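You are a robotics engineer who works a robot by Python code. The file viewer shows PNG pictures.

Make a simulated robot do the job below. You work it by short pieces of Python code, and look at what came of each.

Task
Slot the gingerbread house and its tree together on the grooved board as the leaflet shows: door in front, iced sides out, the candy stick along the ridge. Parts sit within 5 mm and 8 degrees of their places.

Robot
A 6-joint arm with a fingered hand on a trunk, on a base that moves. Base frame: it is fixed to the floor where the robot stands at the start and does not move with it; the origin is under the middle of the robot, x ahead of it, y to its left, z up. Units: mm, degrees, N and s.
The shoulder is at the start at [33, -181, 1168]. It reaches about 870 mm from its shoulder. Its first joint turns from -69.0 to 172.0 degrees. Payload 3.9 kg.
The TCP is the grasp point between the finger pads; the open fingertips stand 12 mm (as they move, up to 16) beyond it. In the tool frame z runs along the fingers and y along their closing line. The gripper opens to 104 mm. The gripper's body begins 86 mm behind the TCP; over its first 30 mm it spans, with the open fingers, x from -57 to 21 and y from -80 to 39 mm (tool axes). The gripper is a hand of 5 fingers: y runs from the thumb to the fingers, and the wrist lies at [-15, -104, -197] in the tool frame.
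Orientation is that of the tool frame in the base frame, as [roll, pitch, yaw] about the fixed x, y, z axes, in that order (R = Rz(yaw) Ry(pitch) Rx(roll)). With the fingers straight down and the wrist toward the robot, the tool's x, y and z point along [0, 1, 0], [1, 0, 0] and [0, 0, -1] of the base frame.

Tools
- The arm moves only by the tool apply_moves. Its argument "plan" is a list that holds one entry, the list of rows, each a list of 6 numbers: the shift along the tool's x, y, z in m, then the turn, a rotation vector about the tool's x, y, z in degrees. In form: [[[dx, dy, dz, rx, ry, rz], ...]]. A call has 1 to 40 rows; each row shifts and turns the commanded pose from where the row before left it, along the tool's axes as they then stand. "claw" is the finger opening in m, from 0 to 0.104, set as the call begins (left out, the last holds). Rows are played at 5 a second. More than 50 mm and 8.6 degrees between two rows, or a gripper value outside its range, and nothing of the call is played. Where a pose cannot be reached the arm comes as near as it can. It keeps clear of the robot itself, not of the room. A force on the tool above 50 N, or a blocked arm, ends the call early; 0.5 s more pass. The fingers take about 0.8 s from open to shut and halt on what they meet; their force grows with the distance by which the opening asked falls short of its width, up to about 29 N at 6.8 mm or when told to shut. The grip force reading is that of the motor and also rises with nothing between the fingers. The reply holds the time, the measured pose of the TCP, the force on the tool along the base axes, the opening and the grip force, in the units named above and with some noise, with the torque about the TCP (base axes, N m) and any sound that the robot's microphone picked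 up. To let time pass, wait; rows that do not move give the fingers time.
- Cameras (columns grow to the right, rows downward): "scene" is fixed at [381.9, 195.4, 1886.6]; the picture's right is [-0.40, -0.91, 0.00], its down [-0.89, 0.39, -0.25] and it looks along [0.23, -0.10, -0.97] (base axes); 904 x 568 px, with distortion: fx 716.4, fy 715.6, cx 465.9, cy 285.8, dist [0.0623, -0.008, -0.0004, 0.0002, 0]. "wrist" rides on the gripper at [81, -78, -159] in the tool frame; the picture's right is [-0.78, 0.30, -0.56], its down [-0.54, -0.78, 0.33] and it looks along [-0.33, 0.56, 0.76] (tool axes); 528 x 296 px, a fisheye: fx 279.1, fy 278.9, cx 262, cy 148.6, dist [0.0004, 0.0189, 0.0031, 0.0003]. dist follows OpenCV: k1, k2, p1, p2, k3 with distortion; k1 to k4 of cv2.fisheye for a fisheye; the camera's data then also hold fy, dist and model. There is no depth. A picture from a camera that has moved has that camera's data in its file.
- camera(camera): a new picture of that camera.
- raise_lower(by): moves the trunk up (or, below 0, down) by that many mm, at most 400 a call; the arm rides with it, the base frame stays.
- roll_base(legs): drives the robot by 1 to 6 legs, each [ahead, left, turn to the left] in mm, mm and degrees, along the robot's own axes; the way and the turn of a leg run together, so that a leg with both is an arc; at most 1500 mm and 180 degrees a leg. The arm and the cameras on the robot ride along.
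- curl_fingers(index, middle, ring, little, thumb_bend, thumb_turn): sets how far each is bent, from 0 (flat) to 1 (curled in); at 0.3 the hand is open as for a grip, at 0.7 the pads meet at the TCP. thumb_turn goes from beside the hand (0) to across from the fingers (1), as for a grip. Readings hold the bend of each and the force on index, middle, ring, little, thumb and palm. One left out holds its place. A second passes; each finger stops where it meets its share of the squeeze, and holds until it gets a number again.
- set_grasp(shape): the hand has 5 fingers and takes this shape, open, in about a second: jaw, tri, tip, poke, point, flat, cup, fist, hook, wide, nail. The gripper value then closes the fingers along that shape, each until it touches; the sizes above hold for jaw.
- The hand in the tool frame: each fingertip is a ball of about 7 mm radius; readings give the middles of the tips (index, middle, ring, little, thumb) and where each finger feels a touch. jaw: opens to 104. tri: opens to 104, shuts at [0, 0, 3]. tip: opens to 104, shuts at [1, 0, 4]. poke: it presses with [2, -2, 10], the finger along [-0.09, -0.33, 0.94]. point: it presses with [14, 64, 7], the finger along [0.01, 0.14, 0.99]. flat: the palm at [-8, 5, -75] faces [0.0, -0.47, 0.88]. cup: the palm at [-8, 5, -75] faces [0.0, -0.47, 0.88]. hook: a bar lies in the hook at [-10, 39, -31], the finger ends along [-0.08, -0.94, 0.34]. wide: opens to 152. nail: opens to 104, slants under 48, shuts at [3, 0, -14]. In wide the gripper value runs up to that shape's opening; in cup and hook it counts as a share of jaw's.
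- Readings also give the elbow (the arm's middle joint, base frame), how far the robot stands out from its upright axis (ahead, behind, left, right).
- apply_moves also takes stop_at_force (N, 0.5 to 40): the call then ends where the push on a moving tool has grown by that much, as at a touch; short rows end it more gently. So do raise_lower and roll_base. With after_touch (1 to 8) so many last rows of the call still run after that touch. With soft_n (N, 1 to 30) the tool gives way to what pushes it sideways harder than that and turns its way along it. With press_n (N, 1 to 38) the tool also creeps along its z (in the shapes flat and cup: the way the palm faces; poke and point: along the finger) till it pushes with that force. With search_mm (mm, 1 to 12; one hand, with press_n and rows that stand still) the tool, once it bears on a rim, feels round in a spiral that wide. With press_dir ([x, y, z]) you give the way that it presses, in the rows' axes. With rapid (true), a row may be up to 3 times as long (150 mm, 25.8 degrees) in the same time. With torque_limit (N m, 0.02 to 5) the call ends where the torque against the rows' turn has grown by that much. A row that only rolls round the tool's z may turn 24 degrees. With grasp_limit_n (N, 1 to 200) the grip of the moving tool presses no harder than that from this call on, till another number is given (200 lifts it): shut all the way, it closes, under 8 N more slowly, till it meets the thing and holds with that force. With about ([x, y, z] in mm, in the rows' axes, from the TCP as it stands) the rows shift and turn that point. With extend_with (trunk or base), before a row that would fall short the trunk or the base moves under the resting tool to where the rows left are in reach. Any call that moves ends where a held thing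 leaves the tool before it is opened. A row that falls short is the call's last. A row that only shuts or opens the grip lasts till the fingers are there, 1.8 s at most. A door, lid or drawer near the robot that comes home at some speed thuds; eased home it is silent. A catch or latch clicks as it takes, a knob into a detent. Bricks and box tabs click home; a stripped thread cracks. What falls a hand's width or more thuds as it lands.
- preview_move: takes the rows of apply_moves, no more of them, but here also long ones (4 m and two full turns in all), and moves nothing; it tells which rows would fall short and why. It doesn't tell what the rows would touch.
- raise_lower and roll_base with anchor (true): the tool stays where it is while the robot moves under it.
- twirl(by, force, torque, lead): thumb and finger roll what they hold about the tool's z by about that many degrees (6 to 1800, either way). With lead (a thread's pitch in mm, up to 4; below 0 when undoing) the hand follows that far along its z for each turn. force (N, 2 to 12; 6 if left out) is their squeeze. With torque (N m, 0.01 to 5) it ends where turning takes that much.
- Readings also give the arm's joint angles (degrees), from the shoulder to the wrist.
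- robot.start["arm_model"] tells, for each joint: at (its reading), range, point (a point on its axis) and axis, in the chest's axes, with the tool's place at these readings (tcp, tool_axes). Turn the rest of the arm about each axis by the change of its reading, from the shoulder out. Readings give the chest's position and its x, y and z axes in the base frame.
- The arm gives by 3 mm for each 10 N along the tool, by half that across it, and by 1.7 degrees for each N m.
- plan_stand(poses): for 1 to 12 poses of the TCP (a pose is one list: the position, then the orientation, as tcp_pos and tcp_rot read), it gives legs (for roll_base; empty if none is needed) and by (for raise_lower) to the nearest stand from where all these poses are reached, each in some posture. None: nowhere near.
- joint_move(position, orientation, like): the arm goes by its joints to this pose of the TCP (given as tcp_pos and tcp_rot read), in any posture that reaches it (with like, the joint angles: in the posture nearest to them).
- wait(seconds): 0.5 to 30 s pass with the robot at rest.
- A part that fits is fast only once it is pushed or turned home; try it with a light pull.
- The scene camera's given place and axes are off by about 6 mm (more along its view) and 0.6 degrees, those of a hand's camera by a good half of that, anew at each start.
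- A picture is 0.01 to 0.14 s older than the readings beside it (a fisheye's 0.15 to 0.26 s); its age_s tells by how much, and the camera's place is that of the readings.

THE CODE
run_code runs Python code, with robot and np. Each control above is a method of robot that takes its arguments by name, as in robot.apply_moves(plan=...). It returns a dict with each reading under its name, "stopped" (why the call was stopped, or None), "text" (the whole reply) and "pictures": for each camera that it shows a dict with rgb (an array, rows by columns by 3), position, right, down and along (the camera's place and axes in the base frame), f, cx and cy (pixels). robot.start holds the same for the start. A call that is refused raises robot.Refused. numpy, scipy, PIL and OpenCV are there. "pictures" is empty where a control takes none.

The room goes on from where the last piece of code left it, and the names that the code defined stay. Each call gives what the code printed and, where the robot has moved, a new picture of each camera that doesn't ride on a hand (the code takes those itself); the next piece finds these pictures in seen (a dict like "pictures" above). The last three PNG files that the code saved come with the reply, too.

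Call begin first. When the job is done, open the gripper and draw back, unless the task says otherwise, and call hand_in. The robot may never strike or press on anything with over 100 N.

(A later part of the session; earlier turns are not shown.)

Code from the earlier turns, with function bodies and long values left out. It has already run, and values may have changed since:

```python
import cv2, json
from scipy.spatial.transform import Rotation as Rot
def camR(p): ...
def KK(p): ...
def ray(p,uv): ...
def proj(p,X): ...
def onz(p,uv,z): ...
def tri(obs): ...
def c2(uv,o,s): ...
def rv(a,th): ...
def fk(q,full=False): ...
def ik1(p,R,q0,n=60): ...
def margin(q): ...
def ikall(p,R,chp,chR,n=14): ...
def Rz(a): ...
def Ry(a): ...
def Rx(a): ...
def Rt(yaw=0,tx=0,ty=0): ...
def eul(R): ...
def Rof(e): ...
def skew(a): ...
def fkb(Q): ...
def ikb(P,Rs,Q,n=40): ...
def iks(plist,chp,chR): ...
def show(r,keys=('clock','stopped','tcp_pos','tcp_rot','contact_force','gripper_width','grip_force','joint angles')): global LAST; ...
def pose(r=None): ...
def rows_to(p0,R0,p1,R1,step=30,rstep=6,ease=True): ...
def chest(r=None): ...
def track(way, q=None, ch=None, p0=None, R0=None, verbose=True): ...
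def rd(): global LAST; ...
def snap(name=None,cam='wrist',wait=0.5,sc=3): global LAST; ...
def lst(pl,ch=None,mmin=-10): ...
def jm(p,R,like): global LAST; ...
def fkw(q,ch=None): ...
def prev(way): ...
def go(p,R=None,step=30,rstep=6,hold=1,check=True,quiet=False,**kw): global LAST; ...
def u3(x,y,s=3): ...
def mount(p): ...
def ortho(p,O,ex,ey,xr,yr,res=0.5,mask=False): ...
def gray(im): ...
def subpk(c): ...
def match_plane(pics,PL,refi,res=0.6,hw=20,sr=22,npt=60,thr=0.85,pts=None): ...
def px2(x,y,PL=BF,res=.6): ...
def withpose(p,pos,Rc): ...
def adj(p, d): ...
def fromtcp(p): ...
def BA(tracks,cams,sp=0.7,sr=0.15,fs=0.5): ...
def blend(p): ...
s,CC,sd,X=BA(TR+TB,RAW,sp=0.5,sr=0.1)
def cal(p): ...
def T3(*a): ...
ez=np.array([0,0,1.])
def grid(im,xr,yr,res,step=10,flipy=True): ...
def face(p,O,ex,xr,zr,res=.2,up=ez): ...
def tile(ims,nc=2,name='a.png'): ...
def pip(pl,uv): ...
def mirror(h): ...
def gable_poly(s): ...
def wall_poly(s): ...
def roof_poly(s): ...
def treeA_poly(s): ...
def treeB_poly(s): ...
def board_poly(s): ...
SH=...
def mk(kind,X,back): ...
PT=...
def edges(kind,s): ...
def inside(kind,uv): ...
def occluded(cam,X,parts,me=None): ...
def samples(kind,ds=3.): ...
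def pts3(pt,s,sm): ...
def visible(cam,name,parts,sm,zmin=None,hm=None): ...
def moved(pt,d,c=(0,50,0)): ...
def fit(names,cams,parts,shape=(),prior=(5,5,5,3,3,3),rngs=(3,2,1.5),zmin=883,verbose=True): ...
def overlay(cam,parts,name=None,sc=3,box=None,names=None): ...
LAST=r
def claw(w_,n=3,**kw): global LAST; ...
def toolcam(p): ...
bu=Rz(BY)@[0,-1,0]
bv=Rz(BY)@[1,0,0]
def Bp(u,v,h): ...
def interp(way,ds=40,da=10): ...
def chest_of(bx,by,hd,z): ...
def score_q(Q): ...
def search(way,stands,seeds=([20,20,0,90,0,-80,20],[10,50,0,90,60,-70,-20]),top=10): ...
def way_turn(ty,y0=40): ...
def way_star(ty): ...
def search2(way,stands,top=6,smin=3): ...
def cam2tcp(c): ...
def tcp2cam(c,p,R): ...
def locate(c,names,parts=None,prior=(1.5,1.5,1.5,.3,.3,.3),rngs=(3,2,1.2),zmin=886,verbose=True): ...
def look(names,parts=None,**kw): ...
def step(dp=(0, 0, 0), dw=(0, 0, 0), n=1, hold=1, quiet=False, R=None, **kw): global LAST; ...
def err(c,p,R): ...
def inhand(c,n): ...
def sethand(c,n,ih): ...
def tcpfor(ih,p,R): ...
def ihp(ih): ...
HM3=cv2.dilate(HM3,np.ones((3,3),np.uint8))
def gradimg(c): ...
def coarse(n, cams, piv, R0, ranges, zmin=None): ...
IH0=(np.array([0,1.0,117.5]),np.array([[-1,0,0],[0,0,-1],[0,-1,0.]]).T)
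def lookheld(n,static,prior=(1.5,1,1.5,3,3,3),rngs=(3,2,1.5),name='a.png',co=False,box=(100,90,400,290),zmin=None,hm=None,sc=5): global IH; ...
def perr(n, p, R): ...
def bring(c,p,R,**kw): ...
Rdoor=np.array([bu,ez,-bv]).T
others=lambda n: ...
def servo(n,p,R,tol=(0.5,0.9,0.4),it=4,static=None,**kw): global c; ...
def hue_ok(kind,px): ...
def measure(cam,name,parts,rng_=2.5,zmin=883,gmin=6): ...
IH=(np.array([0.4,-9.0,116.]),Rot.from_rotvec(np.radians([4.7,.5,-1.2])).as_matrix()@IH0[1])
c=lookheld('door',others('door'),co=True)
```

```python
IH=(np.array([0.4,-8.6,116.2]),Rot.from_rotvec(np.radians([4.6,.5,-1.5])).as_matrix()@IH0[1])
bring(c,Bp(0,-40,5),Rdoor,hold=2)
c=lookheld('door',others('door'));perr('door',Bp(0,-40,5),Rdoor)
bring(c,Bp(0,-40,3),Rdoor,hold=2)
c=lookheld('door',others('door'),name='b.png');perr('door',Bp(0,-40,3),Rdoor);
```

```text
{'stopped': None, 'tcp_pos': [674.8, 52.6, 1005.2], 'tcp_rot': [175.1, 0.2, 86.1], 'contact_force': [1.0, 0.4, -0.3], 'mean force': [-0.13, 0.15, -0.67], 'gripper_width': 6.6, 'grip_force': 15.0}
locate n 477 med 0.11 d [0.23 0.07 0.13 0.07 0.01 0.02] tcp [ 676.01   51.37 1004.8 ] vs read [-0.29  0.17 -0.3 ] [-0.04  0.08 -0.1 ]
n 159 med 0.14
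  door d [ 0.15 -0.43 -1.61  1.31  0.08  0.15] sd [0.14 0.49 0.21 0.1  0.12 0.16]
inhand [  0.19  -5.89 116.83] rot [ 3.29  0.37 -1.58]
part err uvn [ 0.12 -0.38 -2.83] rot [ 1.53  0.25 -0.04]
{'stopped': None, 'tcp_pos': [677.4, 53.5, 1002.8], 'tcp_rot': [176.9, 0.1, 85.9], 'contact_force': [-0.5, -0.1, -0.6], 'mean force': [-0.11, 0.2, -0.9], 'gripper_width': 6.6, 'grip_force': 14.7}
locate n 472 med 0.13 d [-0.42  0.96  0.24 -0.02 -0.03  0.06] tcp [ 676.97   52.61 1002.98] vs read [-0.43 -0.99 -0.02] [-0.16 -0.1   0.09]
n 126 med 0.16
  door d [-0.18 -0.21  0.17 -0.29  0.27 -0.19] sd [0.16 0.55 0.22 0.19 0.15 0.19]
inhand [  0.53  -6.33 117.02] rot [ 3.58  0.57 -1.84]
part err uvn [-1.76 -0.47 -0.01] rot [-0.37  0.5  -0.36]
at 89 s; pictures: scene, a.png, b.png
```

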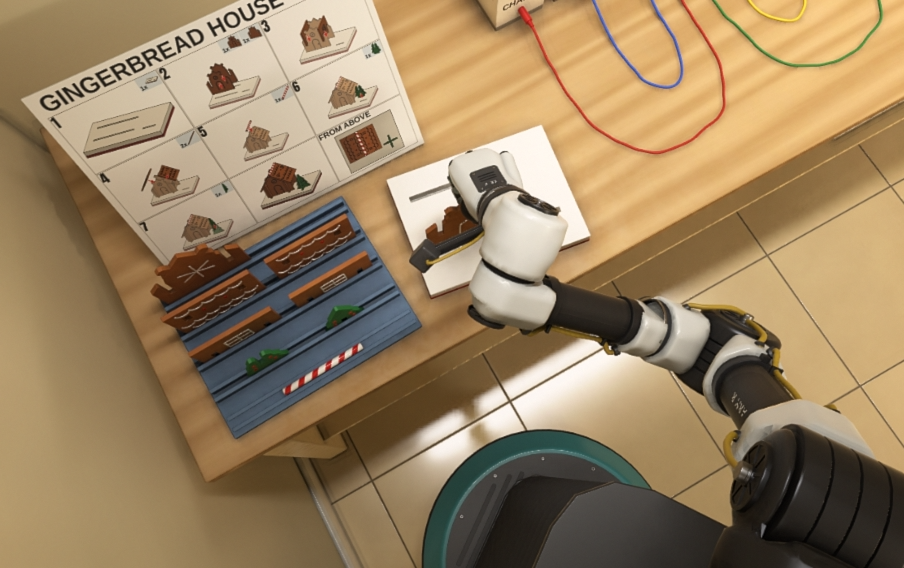

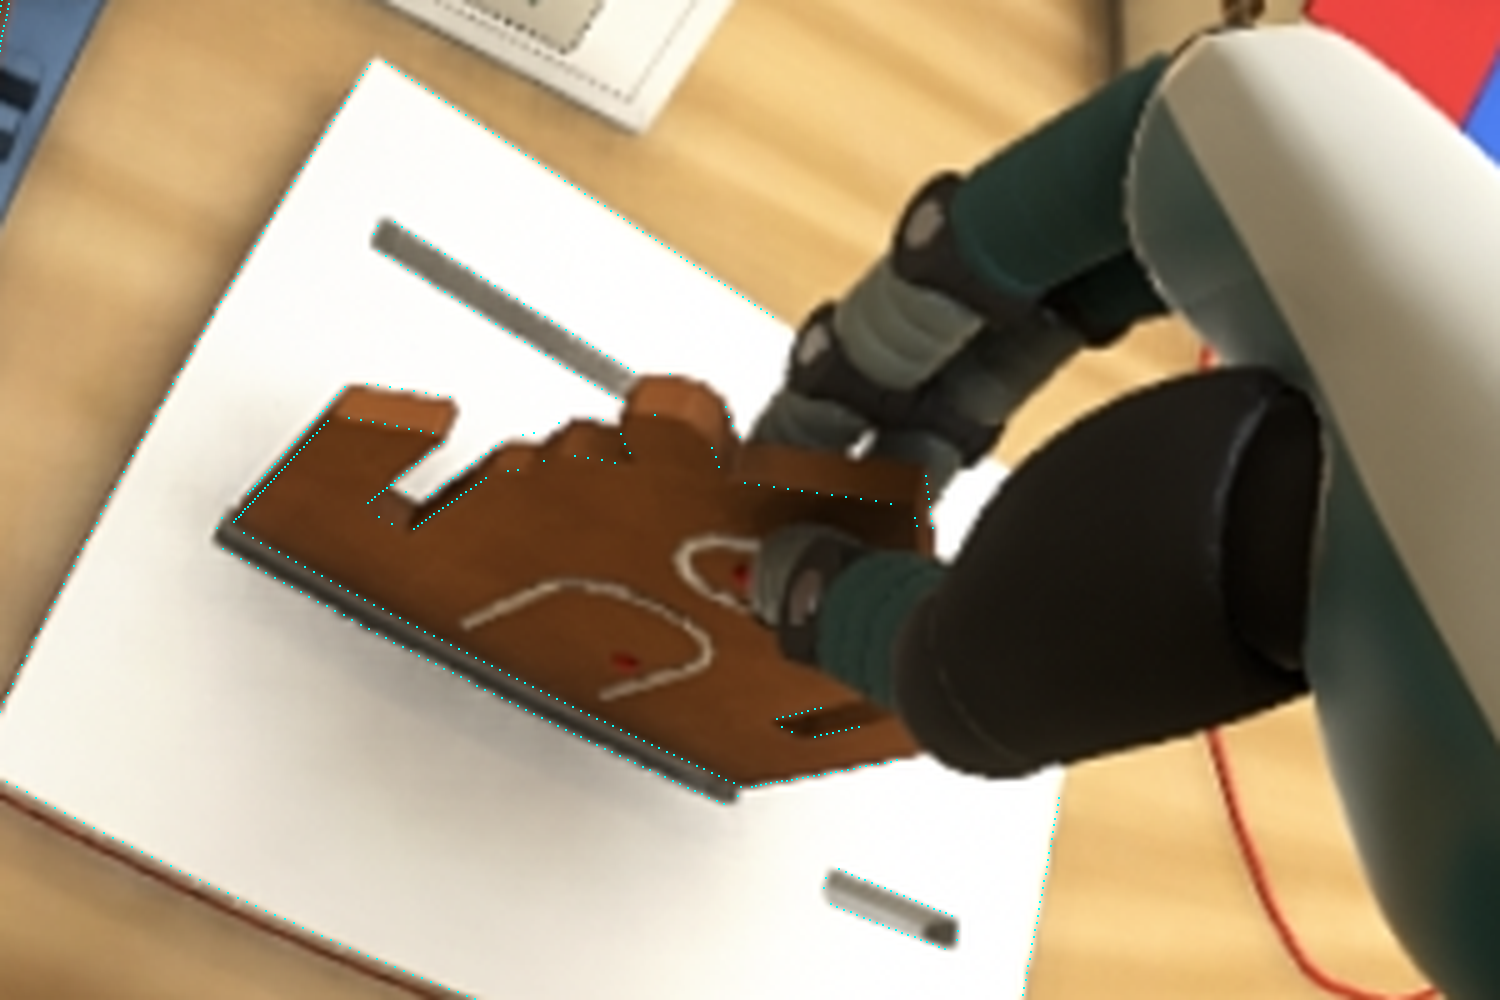

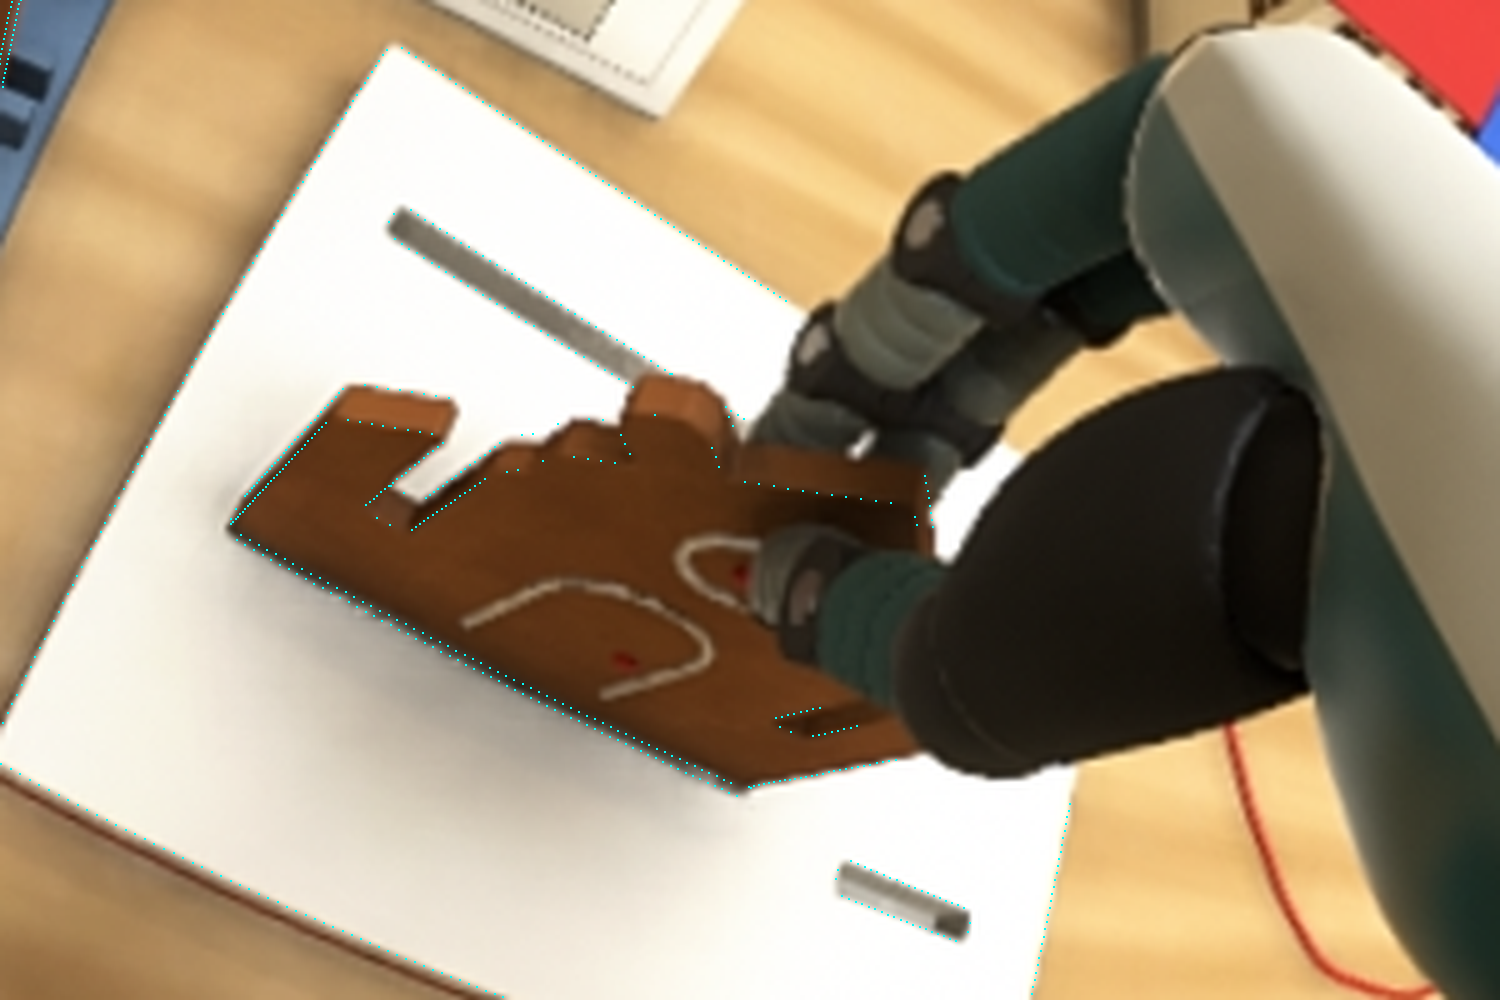

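```python
step(bu*1.5,hold=2)
c=lookheld('door',others('door'));e,a=perr('door',Bp(0,-40,3),Rdoor)
if abs(e[0])<1.1 and abs(e[2])<0.9:
    step((0,0,-8),n=8,stop_at_force=3)
    c=lookheld('door',others('door'),zmin=885,name='b.png');e,a=perr('door',Bp(0,-40,0),Rdoor)
```

```text
{'stopped': None, 'tcp_pos': [675.4, 49.4, 1002.5], 'tcp_rot': [176.8, 0.0, 85.9], 'contact_force': [-0.1, -0.1, -0.3], 'mean force': [-0.22, 0.38, -0.95], 'gripper_width': 6.6, 'grip_force': 14.9}
locate n 453 med 0.13 d [-0.66 -0.6  -0.3  -0.01  0.03  0.08] tcp [ 676.67   50.87 1002.37] vs read [ 1.37  1.37 -0.03] [-0.05 -0.01  0.13]
n 147 med 0.16
  door d [-0.07 -0.71  0.13 -0.49  0.06 -0.31] sd [0.15 0.54 0.2  0.13 0.13 0.18]
inhand [  0.87  -6.94 117.68] rot [ 4.08  0.87 -1.89]
part err uvn [-0.37 -1.77  0.76] rot [-0.86  0.61 -0.68]
{'stopped': "stopped in row 9: the force on the tool changed by as much as was asked; the commanded pose now lies on the row's line, as far along as the tool got", 'tcp_pos': [675.1, 51.1, 996.4], 'tcp_rot': [176.8, 0.0, 85.9], 'contact_force': [0.5, -0.7, -0.2], 'mean force': None, 'gripper_width': 7.3, 'grip_force': 14.8}
locate n 429 med 0.11 d [ 0.01 -0.52  0.79  0.02  0.01  0.06] tcp [676.66  50.58 996.86] vs read [ 1.46 -0.32  0.56] [-0.09 -0.01  0.12]
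n 118 med 0.18
  door d [-0.43  0.39 -0.03 -0.01 -0.06 -0.45] sd [0.17 0.67 0.24 0.28 0.16 0.26]
inhand [  1.69  -6.92 117.28] rot [ 4.1   1.32 -1.82]
part err uvn [-0.83 -3.88  0.74] rot [-0.87  0.53 -1.09]
at 93 s; pictures: scene, a.png, b.png
```

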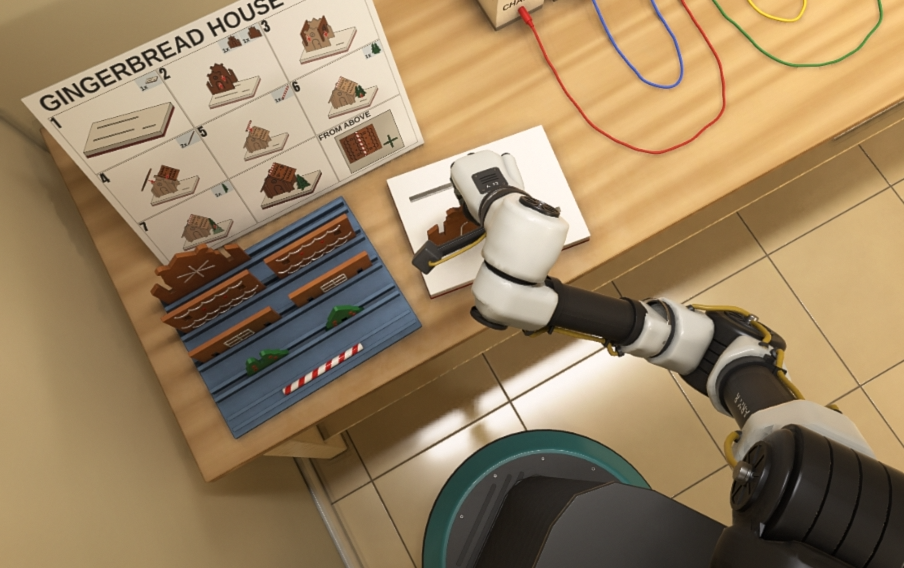

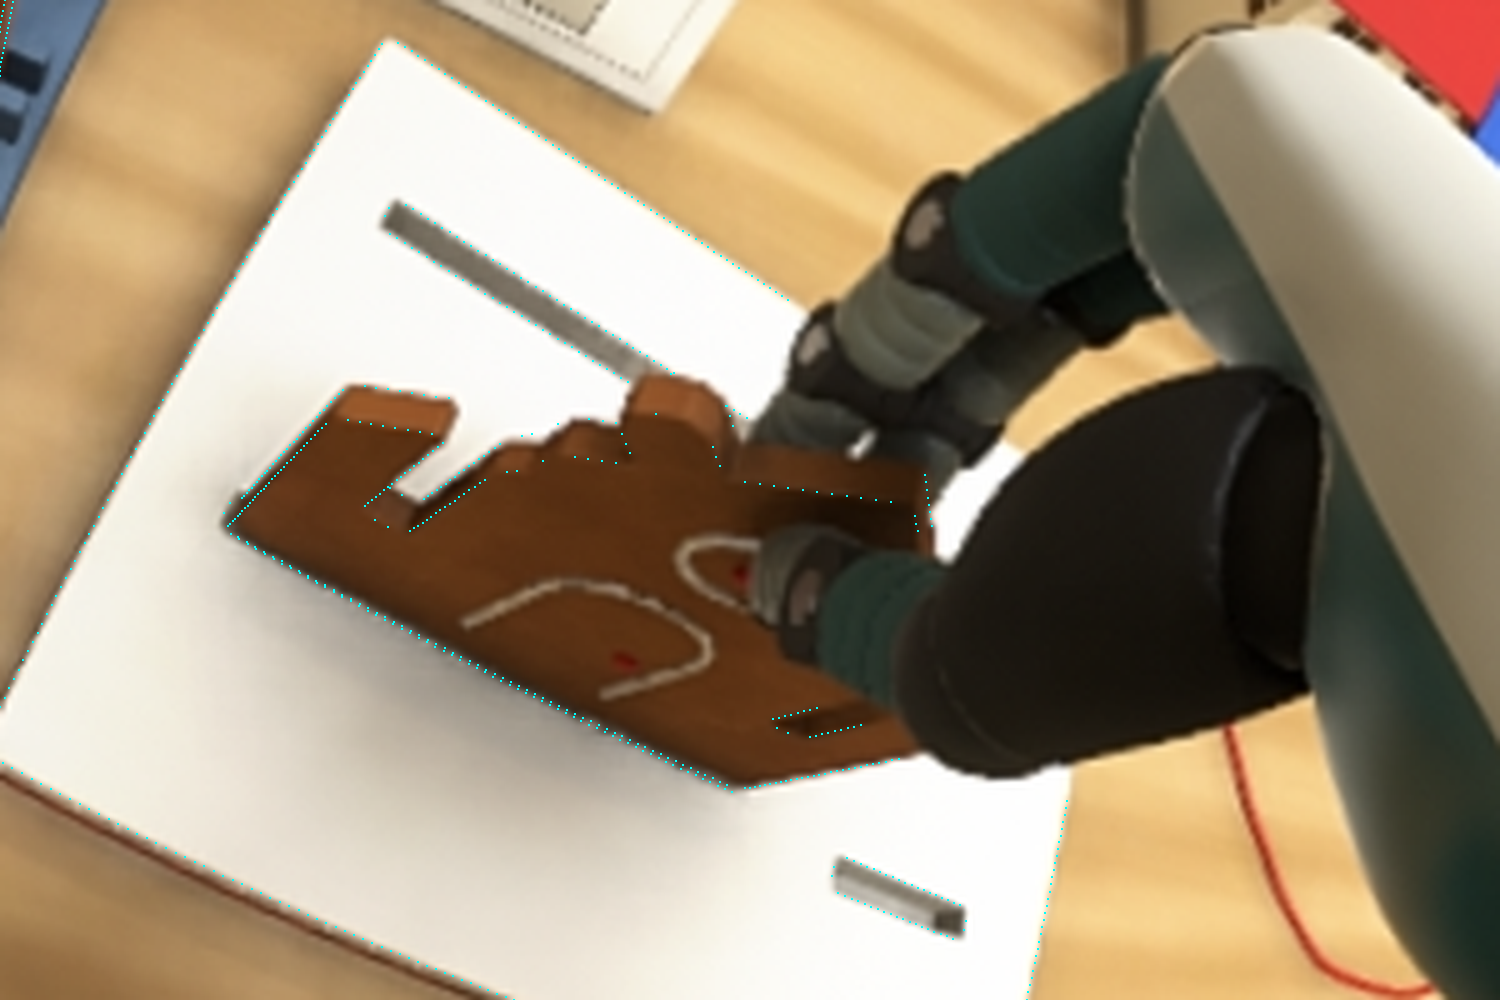

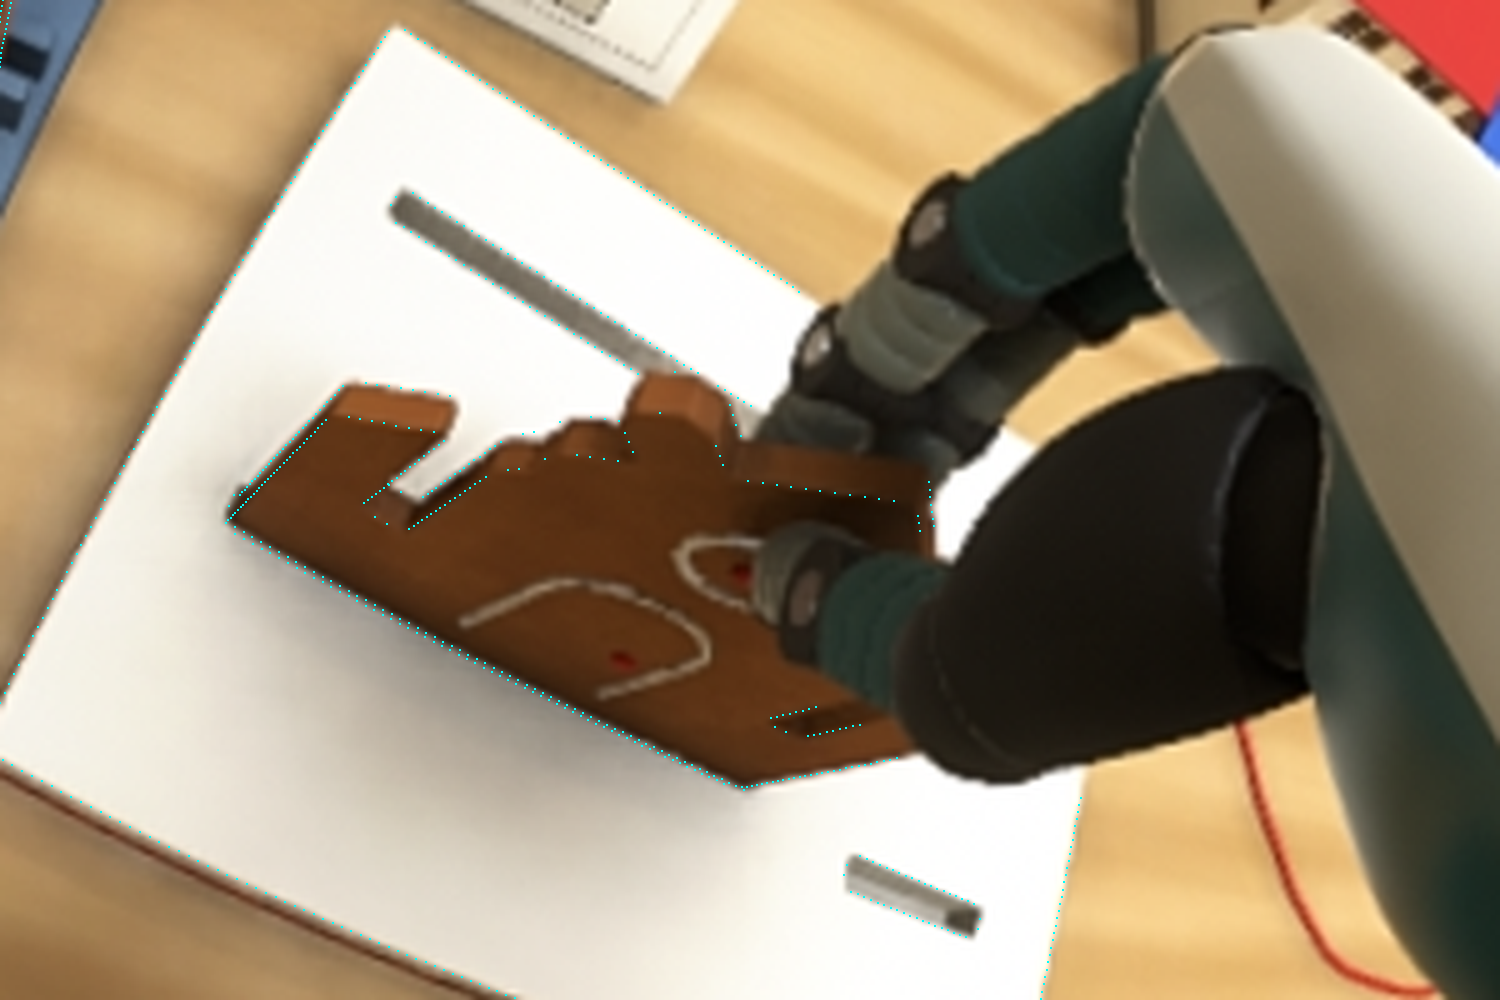

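```python
print(LAST['text'])
ims=[]
for i in (9,10,11,12):
    print((CC[i]['position']-Bp(0,-40,0))@np.array([bu,bv,ez]).T)
    ims.append(grid(ortho(CC[i],Bp(0,-40,0),bu,-bv,(-75,145),(-12,22),.125),(-75,145),(-12,22),.125))
tile(ims,1,'a.png')
```

```text
clock: 93.2
tcp_pos: [675.2, 50.9, 996.3]
tcp_rot: [176.8, 0.1, 85.9]
contact_force: [0.3, 0.5, -0.2]
mean force: [-0.09, 0.31, -0.47]
moment: [-0.01, -0.01, 0.02]
gripper_width: 7.3
grip_force: 14.9
shape: tri
bend: [0.7, 0.68, 1.0, 1.0, 0.68, 1.0]
finger forces: [6.5, 5.3, 0.1, 0.0, 11.7, 0.0]
fingertips: [[7.0, 9.1, 3.1], [-8.3, 10.4, 3.7], [-25.3, -4.2, -65.2], [-36.6, -6.0, -69.8], [0.2, -6.7, 2.1]]
touch: [[7.5, 4.9, 2.7], [-9.1, 5.1, 2.3], -, -, [0.0, -2.1, 2.1]]
joint angles: [-1.7, 29.6, 0.0, 125.3, -1.6, -96.3, 52.1]
elbow: [368.8, -144.7, 1036.4]
trunk travel left (down, up): [-426.0, 31.0]
robot x, y, heading: [118.3, 102.1, 40.3]
stands out: [432.0, 304.0, 284.0, 454.0]
chest position: [101.1, 76.7, 1323.2]
chest axes: [[0.7611, 0.6487, -0.0033], [-0.6487, 0.7611, 0.0031], [0.0045, -0.0002, 1.0]]
[ 79.63 -38.73 225.2 ]
[109.58  -2.9  236.85]
[100.06  27.05 255.96]
[ 23.92 -11.85 246.07]
at 93 s; pictures: a.png
```

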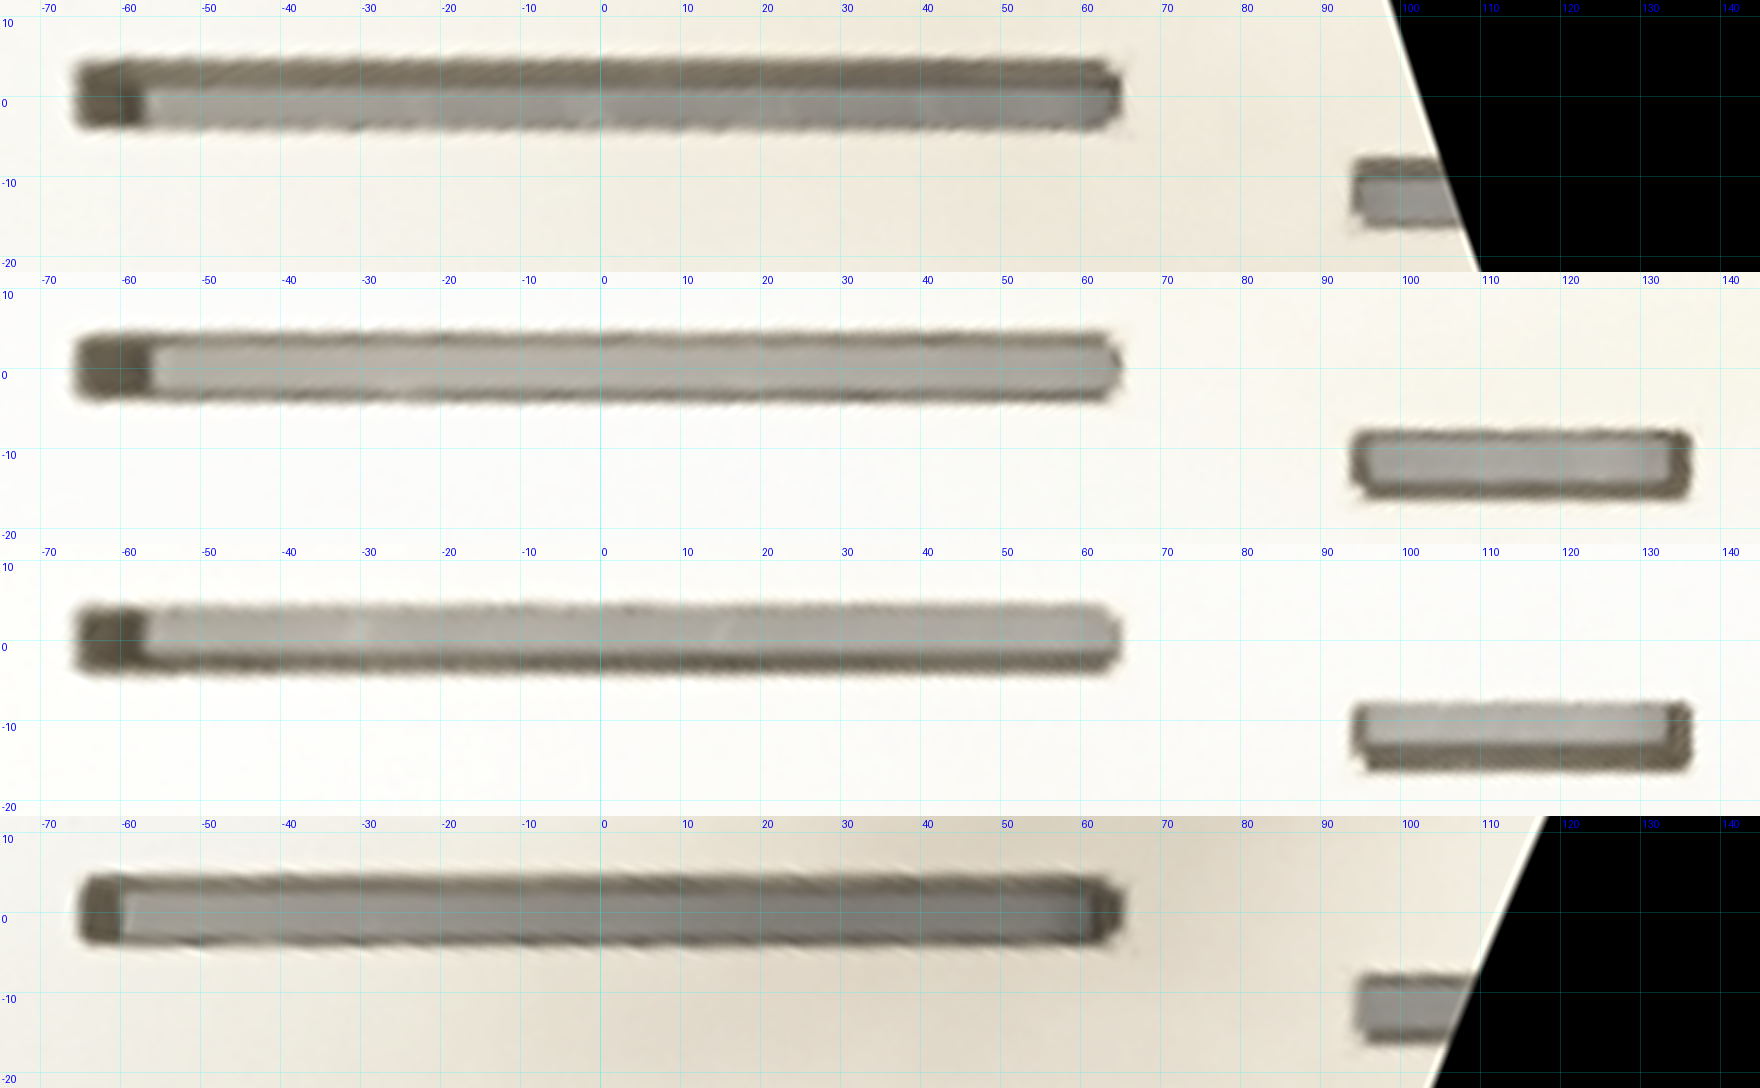

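```python
def sF(): 
    r=LAST;print('  z',r['tcp_pos'],'F',r.get('mean force') or r['contact_force'],'M',r['moment'],'stop' if r['stopped'] else '',[l for l in r['text'].split('\n') if 'sound' in l or 'heard' in l])
step(bv*0.6+bu*0.5,hold=2,quiet=True);sF()
for k in range(4):
    step((0,0,-1.5),n=2,hold=3,quiet=True);sF()
    if abs(LAST['mean force'][2])>6: break
c=lookheld('door',others('door'),zmin=885);e,a=perr('door',Bp(0,-40,0),Rdoor)
```

```text
z [675.2, 50.9, 996.3] F [-0.26, -0.22, -0.48] M [-0.02, -0.01, 0.02]  []
  z [676.4, 50.7, 995.1] F [0.65, -0.28, -0.51] M [0.0, 0.0, 0.0]  []
  z [676.9, 49.7, 995.1] F [0.55, 0.07, -0.75] M [-0.01, 0.0, -0.02]  []
  z [677.4, 50.1, 993.9] F [0.16, 0.14, -0.59] M [0.03, 0.02, 0.02]  []
  z [677.0, 50.8, 991.8] F [-0.07, 0.15, -0.91] M [-0.01, 0.0, 0.01]  []
locate n 417 med 0.11 d [ 0.08 -0.31  0.35  0.    0.03  0.11] tcp [677.65  50.4  991.65] vs read [ 0.65 -0.4  -0.15] [-0.09 -0.01  0.1 ]
n 116 med 0.17
  door d [-0.09  0.36  0.26 -0.04 -0.14  0.03] sd [0.17 0.66 0.24 0.29 0.16 0.26]
inhand [  1.73  -7.19 116.9 ] rot [ 4.14  1.28 -1.68]
part err uvn [-0.75 -8.73  0.02] rot [-0.91  0.37 -1.06]
at 99 s; pictures: scene, a.png
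```

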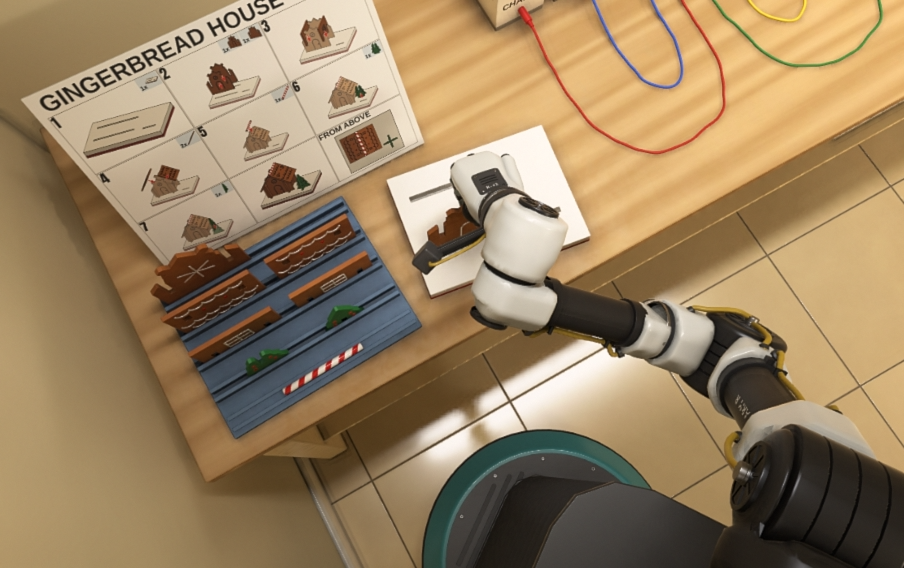

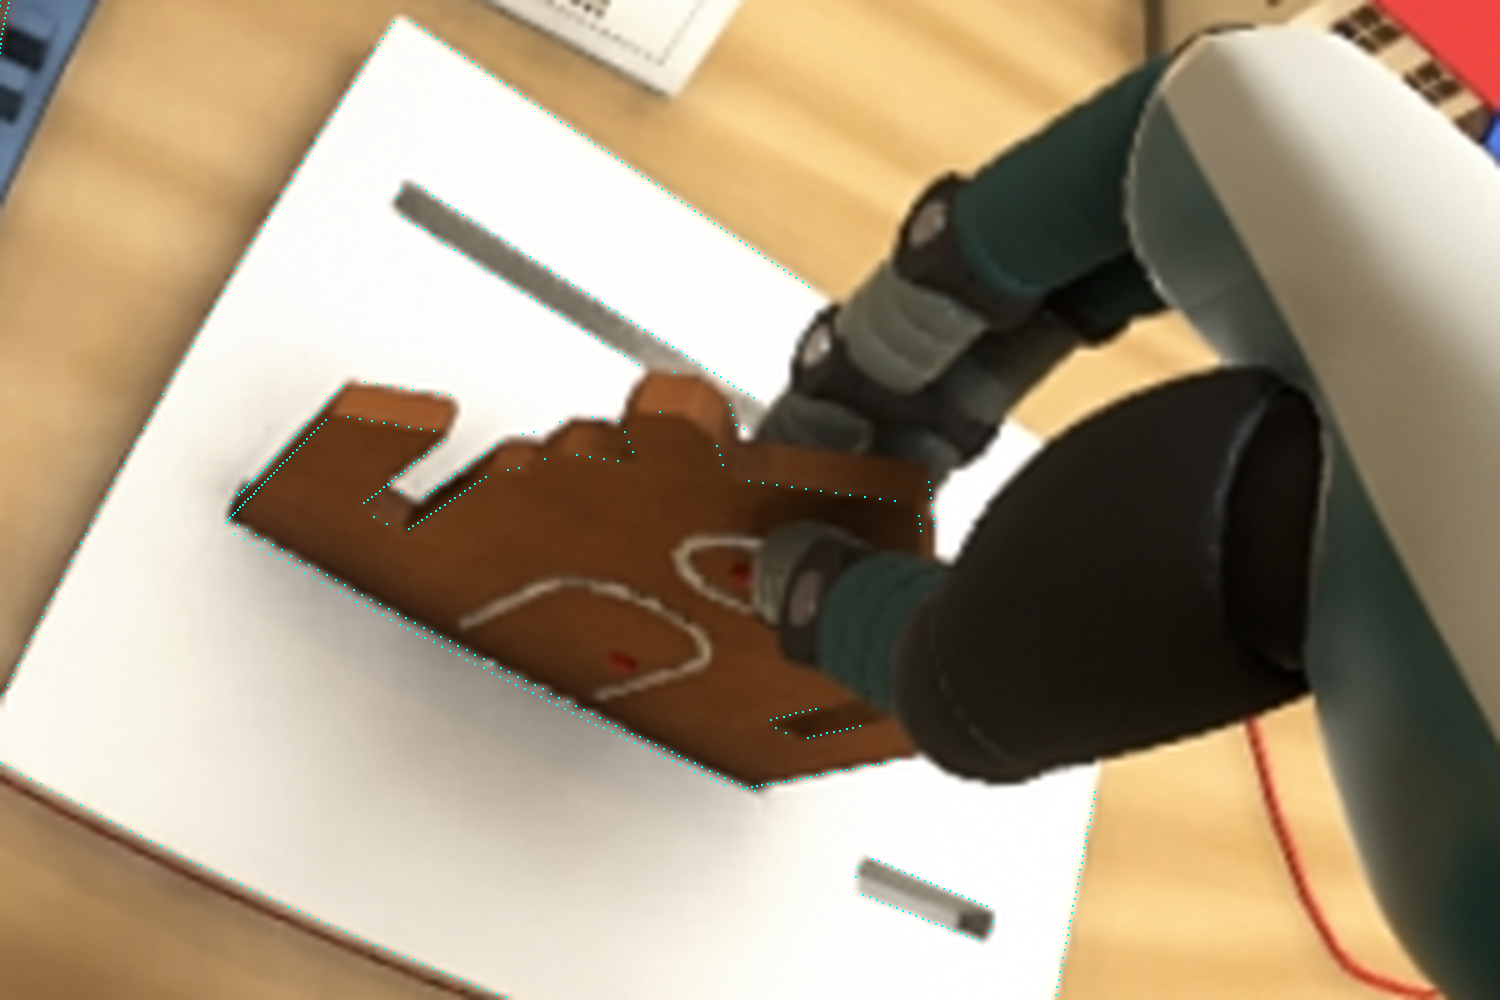

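```python
def seat(d=(0,0,-1.2),F=4,n=8):
    d=np.array(d,float)
    for k in range(n):
        step(d,n=2,hold=3,quiet=True);sF()
        if -np.dot(LAST['mean force'],d)/np.linalg.norm(d)>F or np.linalg.norm(LAST['mean force'])>2*F: return True
    return False
seat()
c=lookheld('door',others('door'),zmin=885);e,a=perr('door',Bp(0,-40,0),Rdoor)
```

```text
z [675.7, 51.3, 990.5] F [0.09, -0.09, -0.47] M [-0.01, -0.05, 0.01]  []
  z [676.9, 50.7, 989.3] F [-0.01, -0.33, -0.64] M [0.03, 0.0, 0.0]  []
  z [676.8, 51.2, 989.0] F [-0.19, 0.06, -0.53] M [-0.02, -0.02, -0.01]  []
  z [677.9, 50.6, 986.3] F [-0.13, -0.15, -0.52] M [-0.02, 0.01, 0.01]  []
  z [677.3, 50.6, 986.4] F [0.06, 0.06, -0.95] M [-0.04, -0.03, -0.02]  []
  z [678.1, 50.5, 984.6] F [0.23, 0.96, 1.12] M [-0.04, -0.04, 0.02]  []
  z [678.3, 50.5, 985.1] F [-0.03, 1.59, 2.39] M [-0.01, 0.01, 0.01]  []
  z [677.9, 50.5, 984.9] F [-0.11, 2.13, 4.52] M [-0.02, 0.0, 0.01]  []
locate n 417 med 0.12 d [-0.66 -0.05  0.5   0.03  0.03  0.06] tcp [678.14  50.92 984.58] vs read [ 0.24  0.52 -0.32] [-0.02  0.02  0.04]
n 116 med 0.18
  door d [ 0.83  0.18  0.38 -0.41 -0.56  0.82] sd [0.17 0.68 0.23 0.29 0.16 0.27]
inhand [  0.15  -7.87 116.69] rot [ 4.54  0.43 -1.16]
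part err uvn [  0.14 -15.64  -0.05] rot [-1.16 -0.13 -0.29]
at 109 s; pictures: scene, a.png
```

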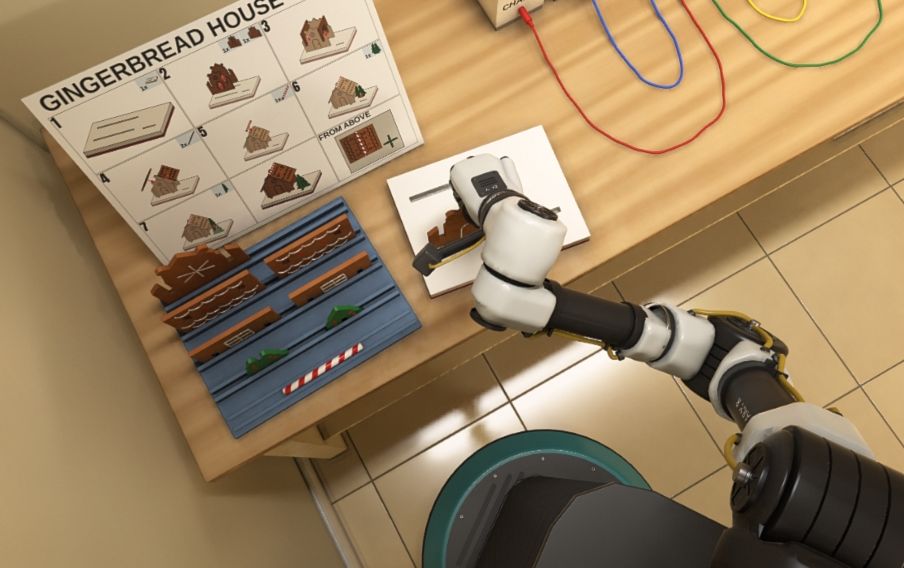

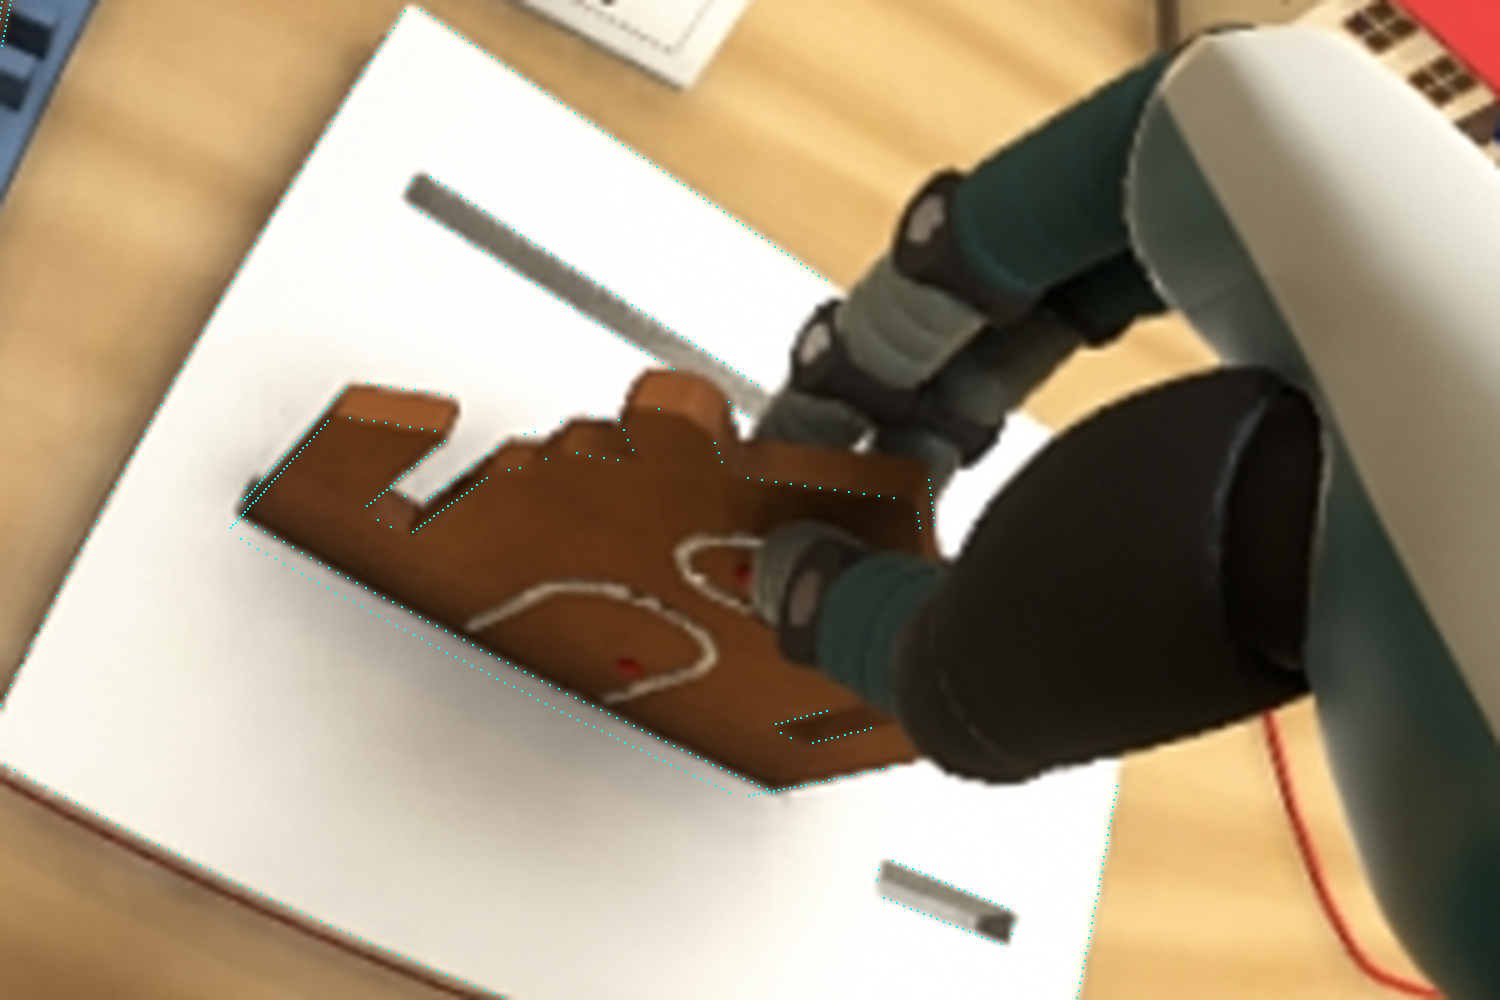

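```python
step(-bv*1.5+ez*1.5,hold=2,quiet=True);sF()
claw(14,n=3);claw(30,n=3)
step((0,0,50),n=5)
c=look([k for k in PT if k!='door']);fit(['door'],[c],PT,prior=(1,1,1,3,1,1),zmin=885);perr('door',Bp(0,-40,0),Rdoor)
go((720,150,1060),Rt(10));c2_=look([k for k in PT if k!='door'])
fit(['door'],[c,c2_],PT,prior=(1,1,1,3,1,1),zmin=885);perr('door',Bp(0,-40,0),Rdoor)
SC=CC[13]
for n,uv in dict(t_fl=(207,481),t_f=(700,207),t_fr=(900,103),t_bl=(40,128)).items(): print(n,onz(SC,uv,861))
print(onz(SC,(305,480),60),onz(SC,(350,567),60))
overlay(c2_,PT,'a.png');
```

```text
z [676.9, 50.9, 985.7] F [0.25, 1.69, 2.87] M [-0.02, 0.03, 0.01]  []
w 14.5 F 0.0 [0.0, 0.1, 0.0, 0.0, 0.0, 0.0] [[8.3, 13.4, 3.8], [-9.1, 13.9, 3.4], [-24.6, -7.8, -55.5], [-36.6, -7.9, -63.2], [-0.7, -14.4, 2.5]] [-0.3, -0.8, -0.7] None
w 30.4 F 0.0 [0.1, 0.0, 0.1, 0.0, 0.0, 0.0] [[8.5, 22.0, 4.0], [-9.3, 22.1, 4.1], [-24.6, -7.8, -55.5], [-35.7, -7.8, -61.9], [0.0, -22.9, 2.3]] [-0.2, -0.1, 0.1] None
{'stopped': None, 'tcp_pos': [676.9, 50.6, 1033.7], 'tcp_rot': [176.7, 0.2, 86.0], 'contact_force': [0.5, -0.1, 0.7], 'mean force': None, 'gripper_width': 30.5, 'grip_force': 0.1}
locate n 477 med 0.11 d [-0.28 -0.02  0.23  0.08  0.15  0.06] tcp [ 676.82   50.66 1034.33] vs read [-0.28  0.36  0.23] [0.04 0.15 0.02]
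n 109 med 0.12
  door d [ 0.01 -0.24  0.99  1.11  0.13  0.04] sd [0.18 0.88 0.26 0.28 0.18 0.27]
part err uvn [  0.18 -15.86  -0.02] rot [-0.05 -0.01 -0.25]
{'clock': 116.1, 'stopped': None, 'tcp_pos': [717.8, 150.4, 1059.6], 'tcp_rot': [179.9, -0.1, 99.7], 'contact_force': [-0.1, -0.4, -0.7], 'gripper_width': 30.5, 'grip_force': 0.0, 'joint angles': [24.0, 15.6, 0.0, 112.7, -2.8, -103.9, 27.1]}
locate n 797 med 0.1 d [ 0.62 -0.06  0.44  0.1   0.1   0.1 ] tcp [ 717.99  149.93 1059.69] vs read [ 0.09 -0.67  0.09] [-0.09  0.06  0.03]
n 192 med 0.16
  door d [-0.14  0.7   0.28 -0.02  0.18 -0.04] sd [0.14 0.6  0.15 0.22 0.11 0.25]
part err uvn [  0.   -15.17   0.27] rot [-0.07  0.17 -0.3 ]
t_fl [502.05 518.18 861.  ]
t_f [ 582.48 -283.19  861.  ]
t_fr [ 609.39 -635.65  861.  ]
t_bl [1093.39  577.11  861.  ]
[499.25 560.49  60.  ] [271.02 531.73  60.  ]
at 117 s; pictures: scene, a.png
```

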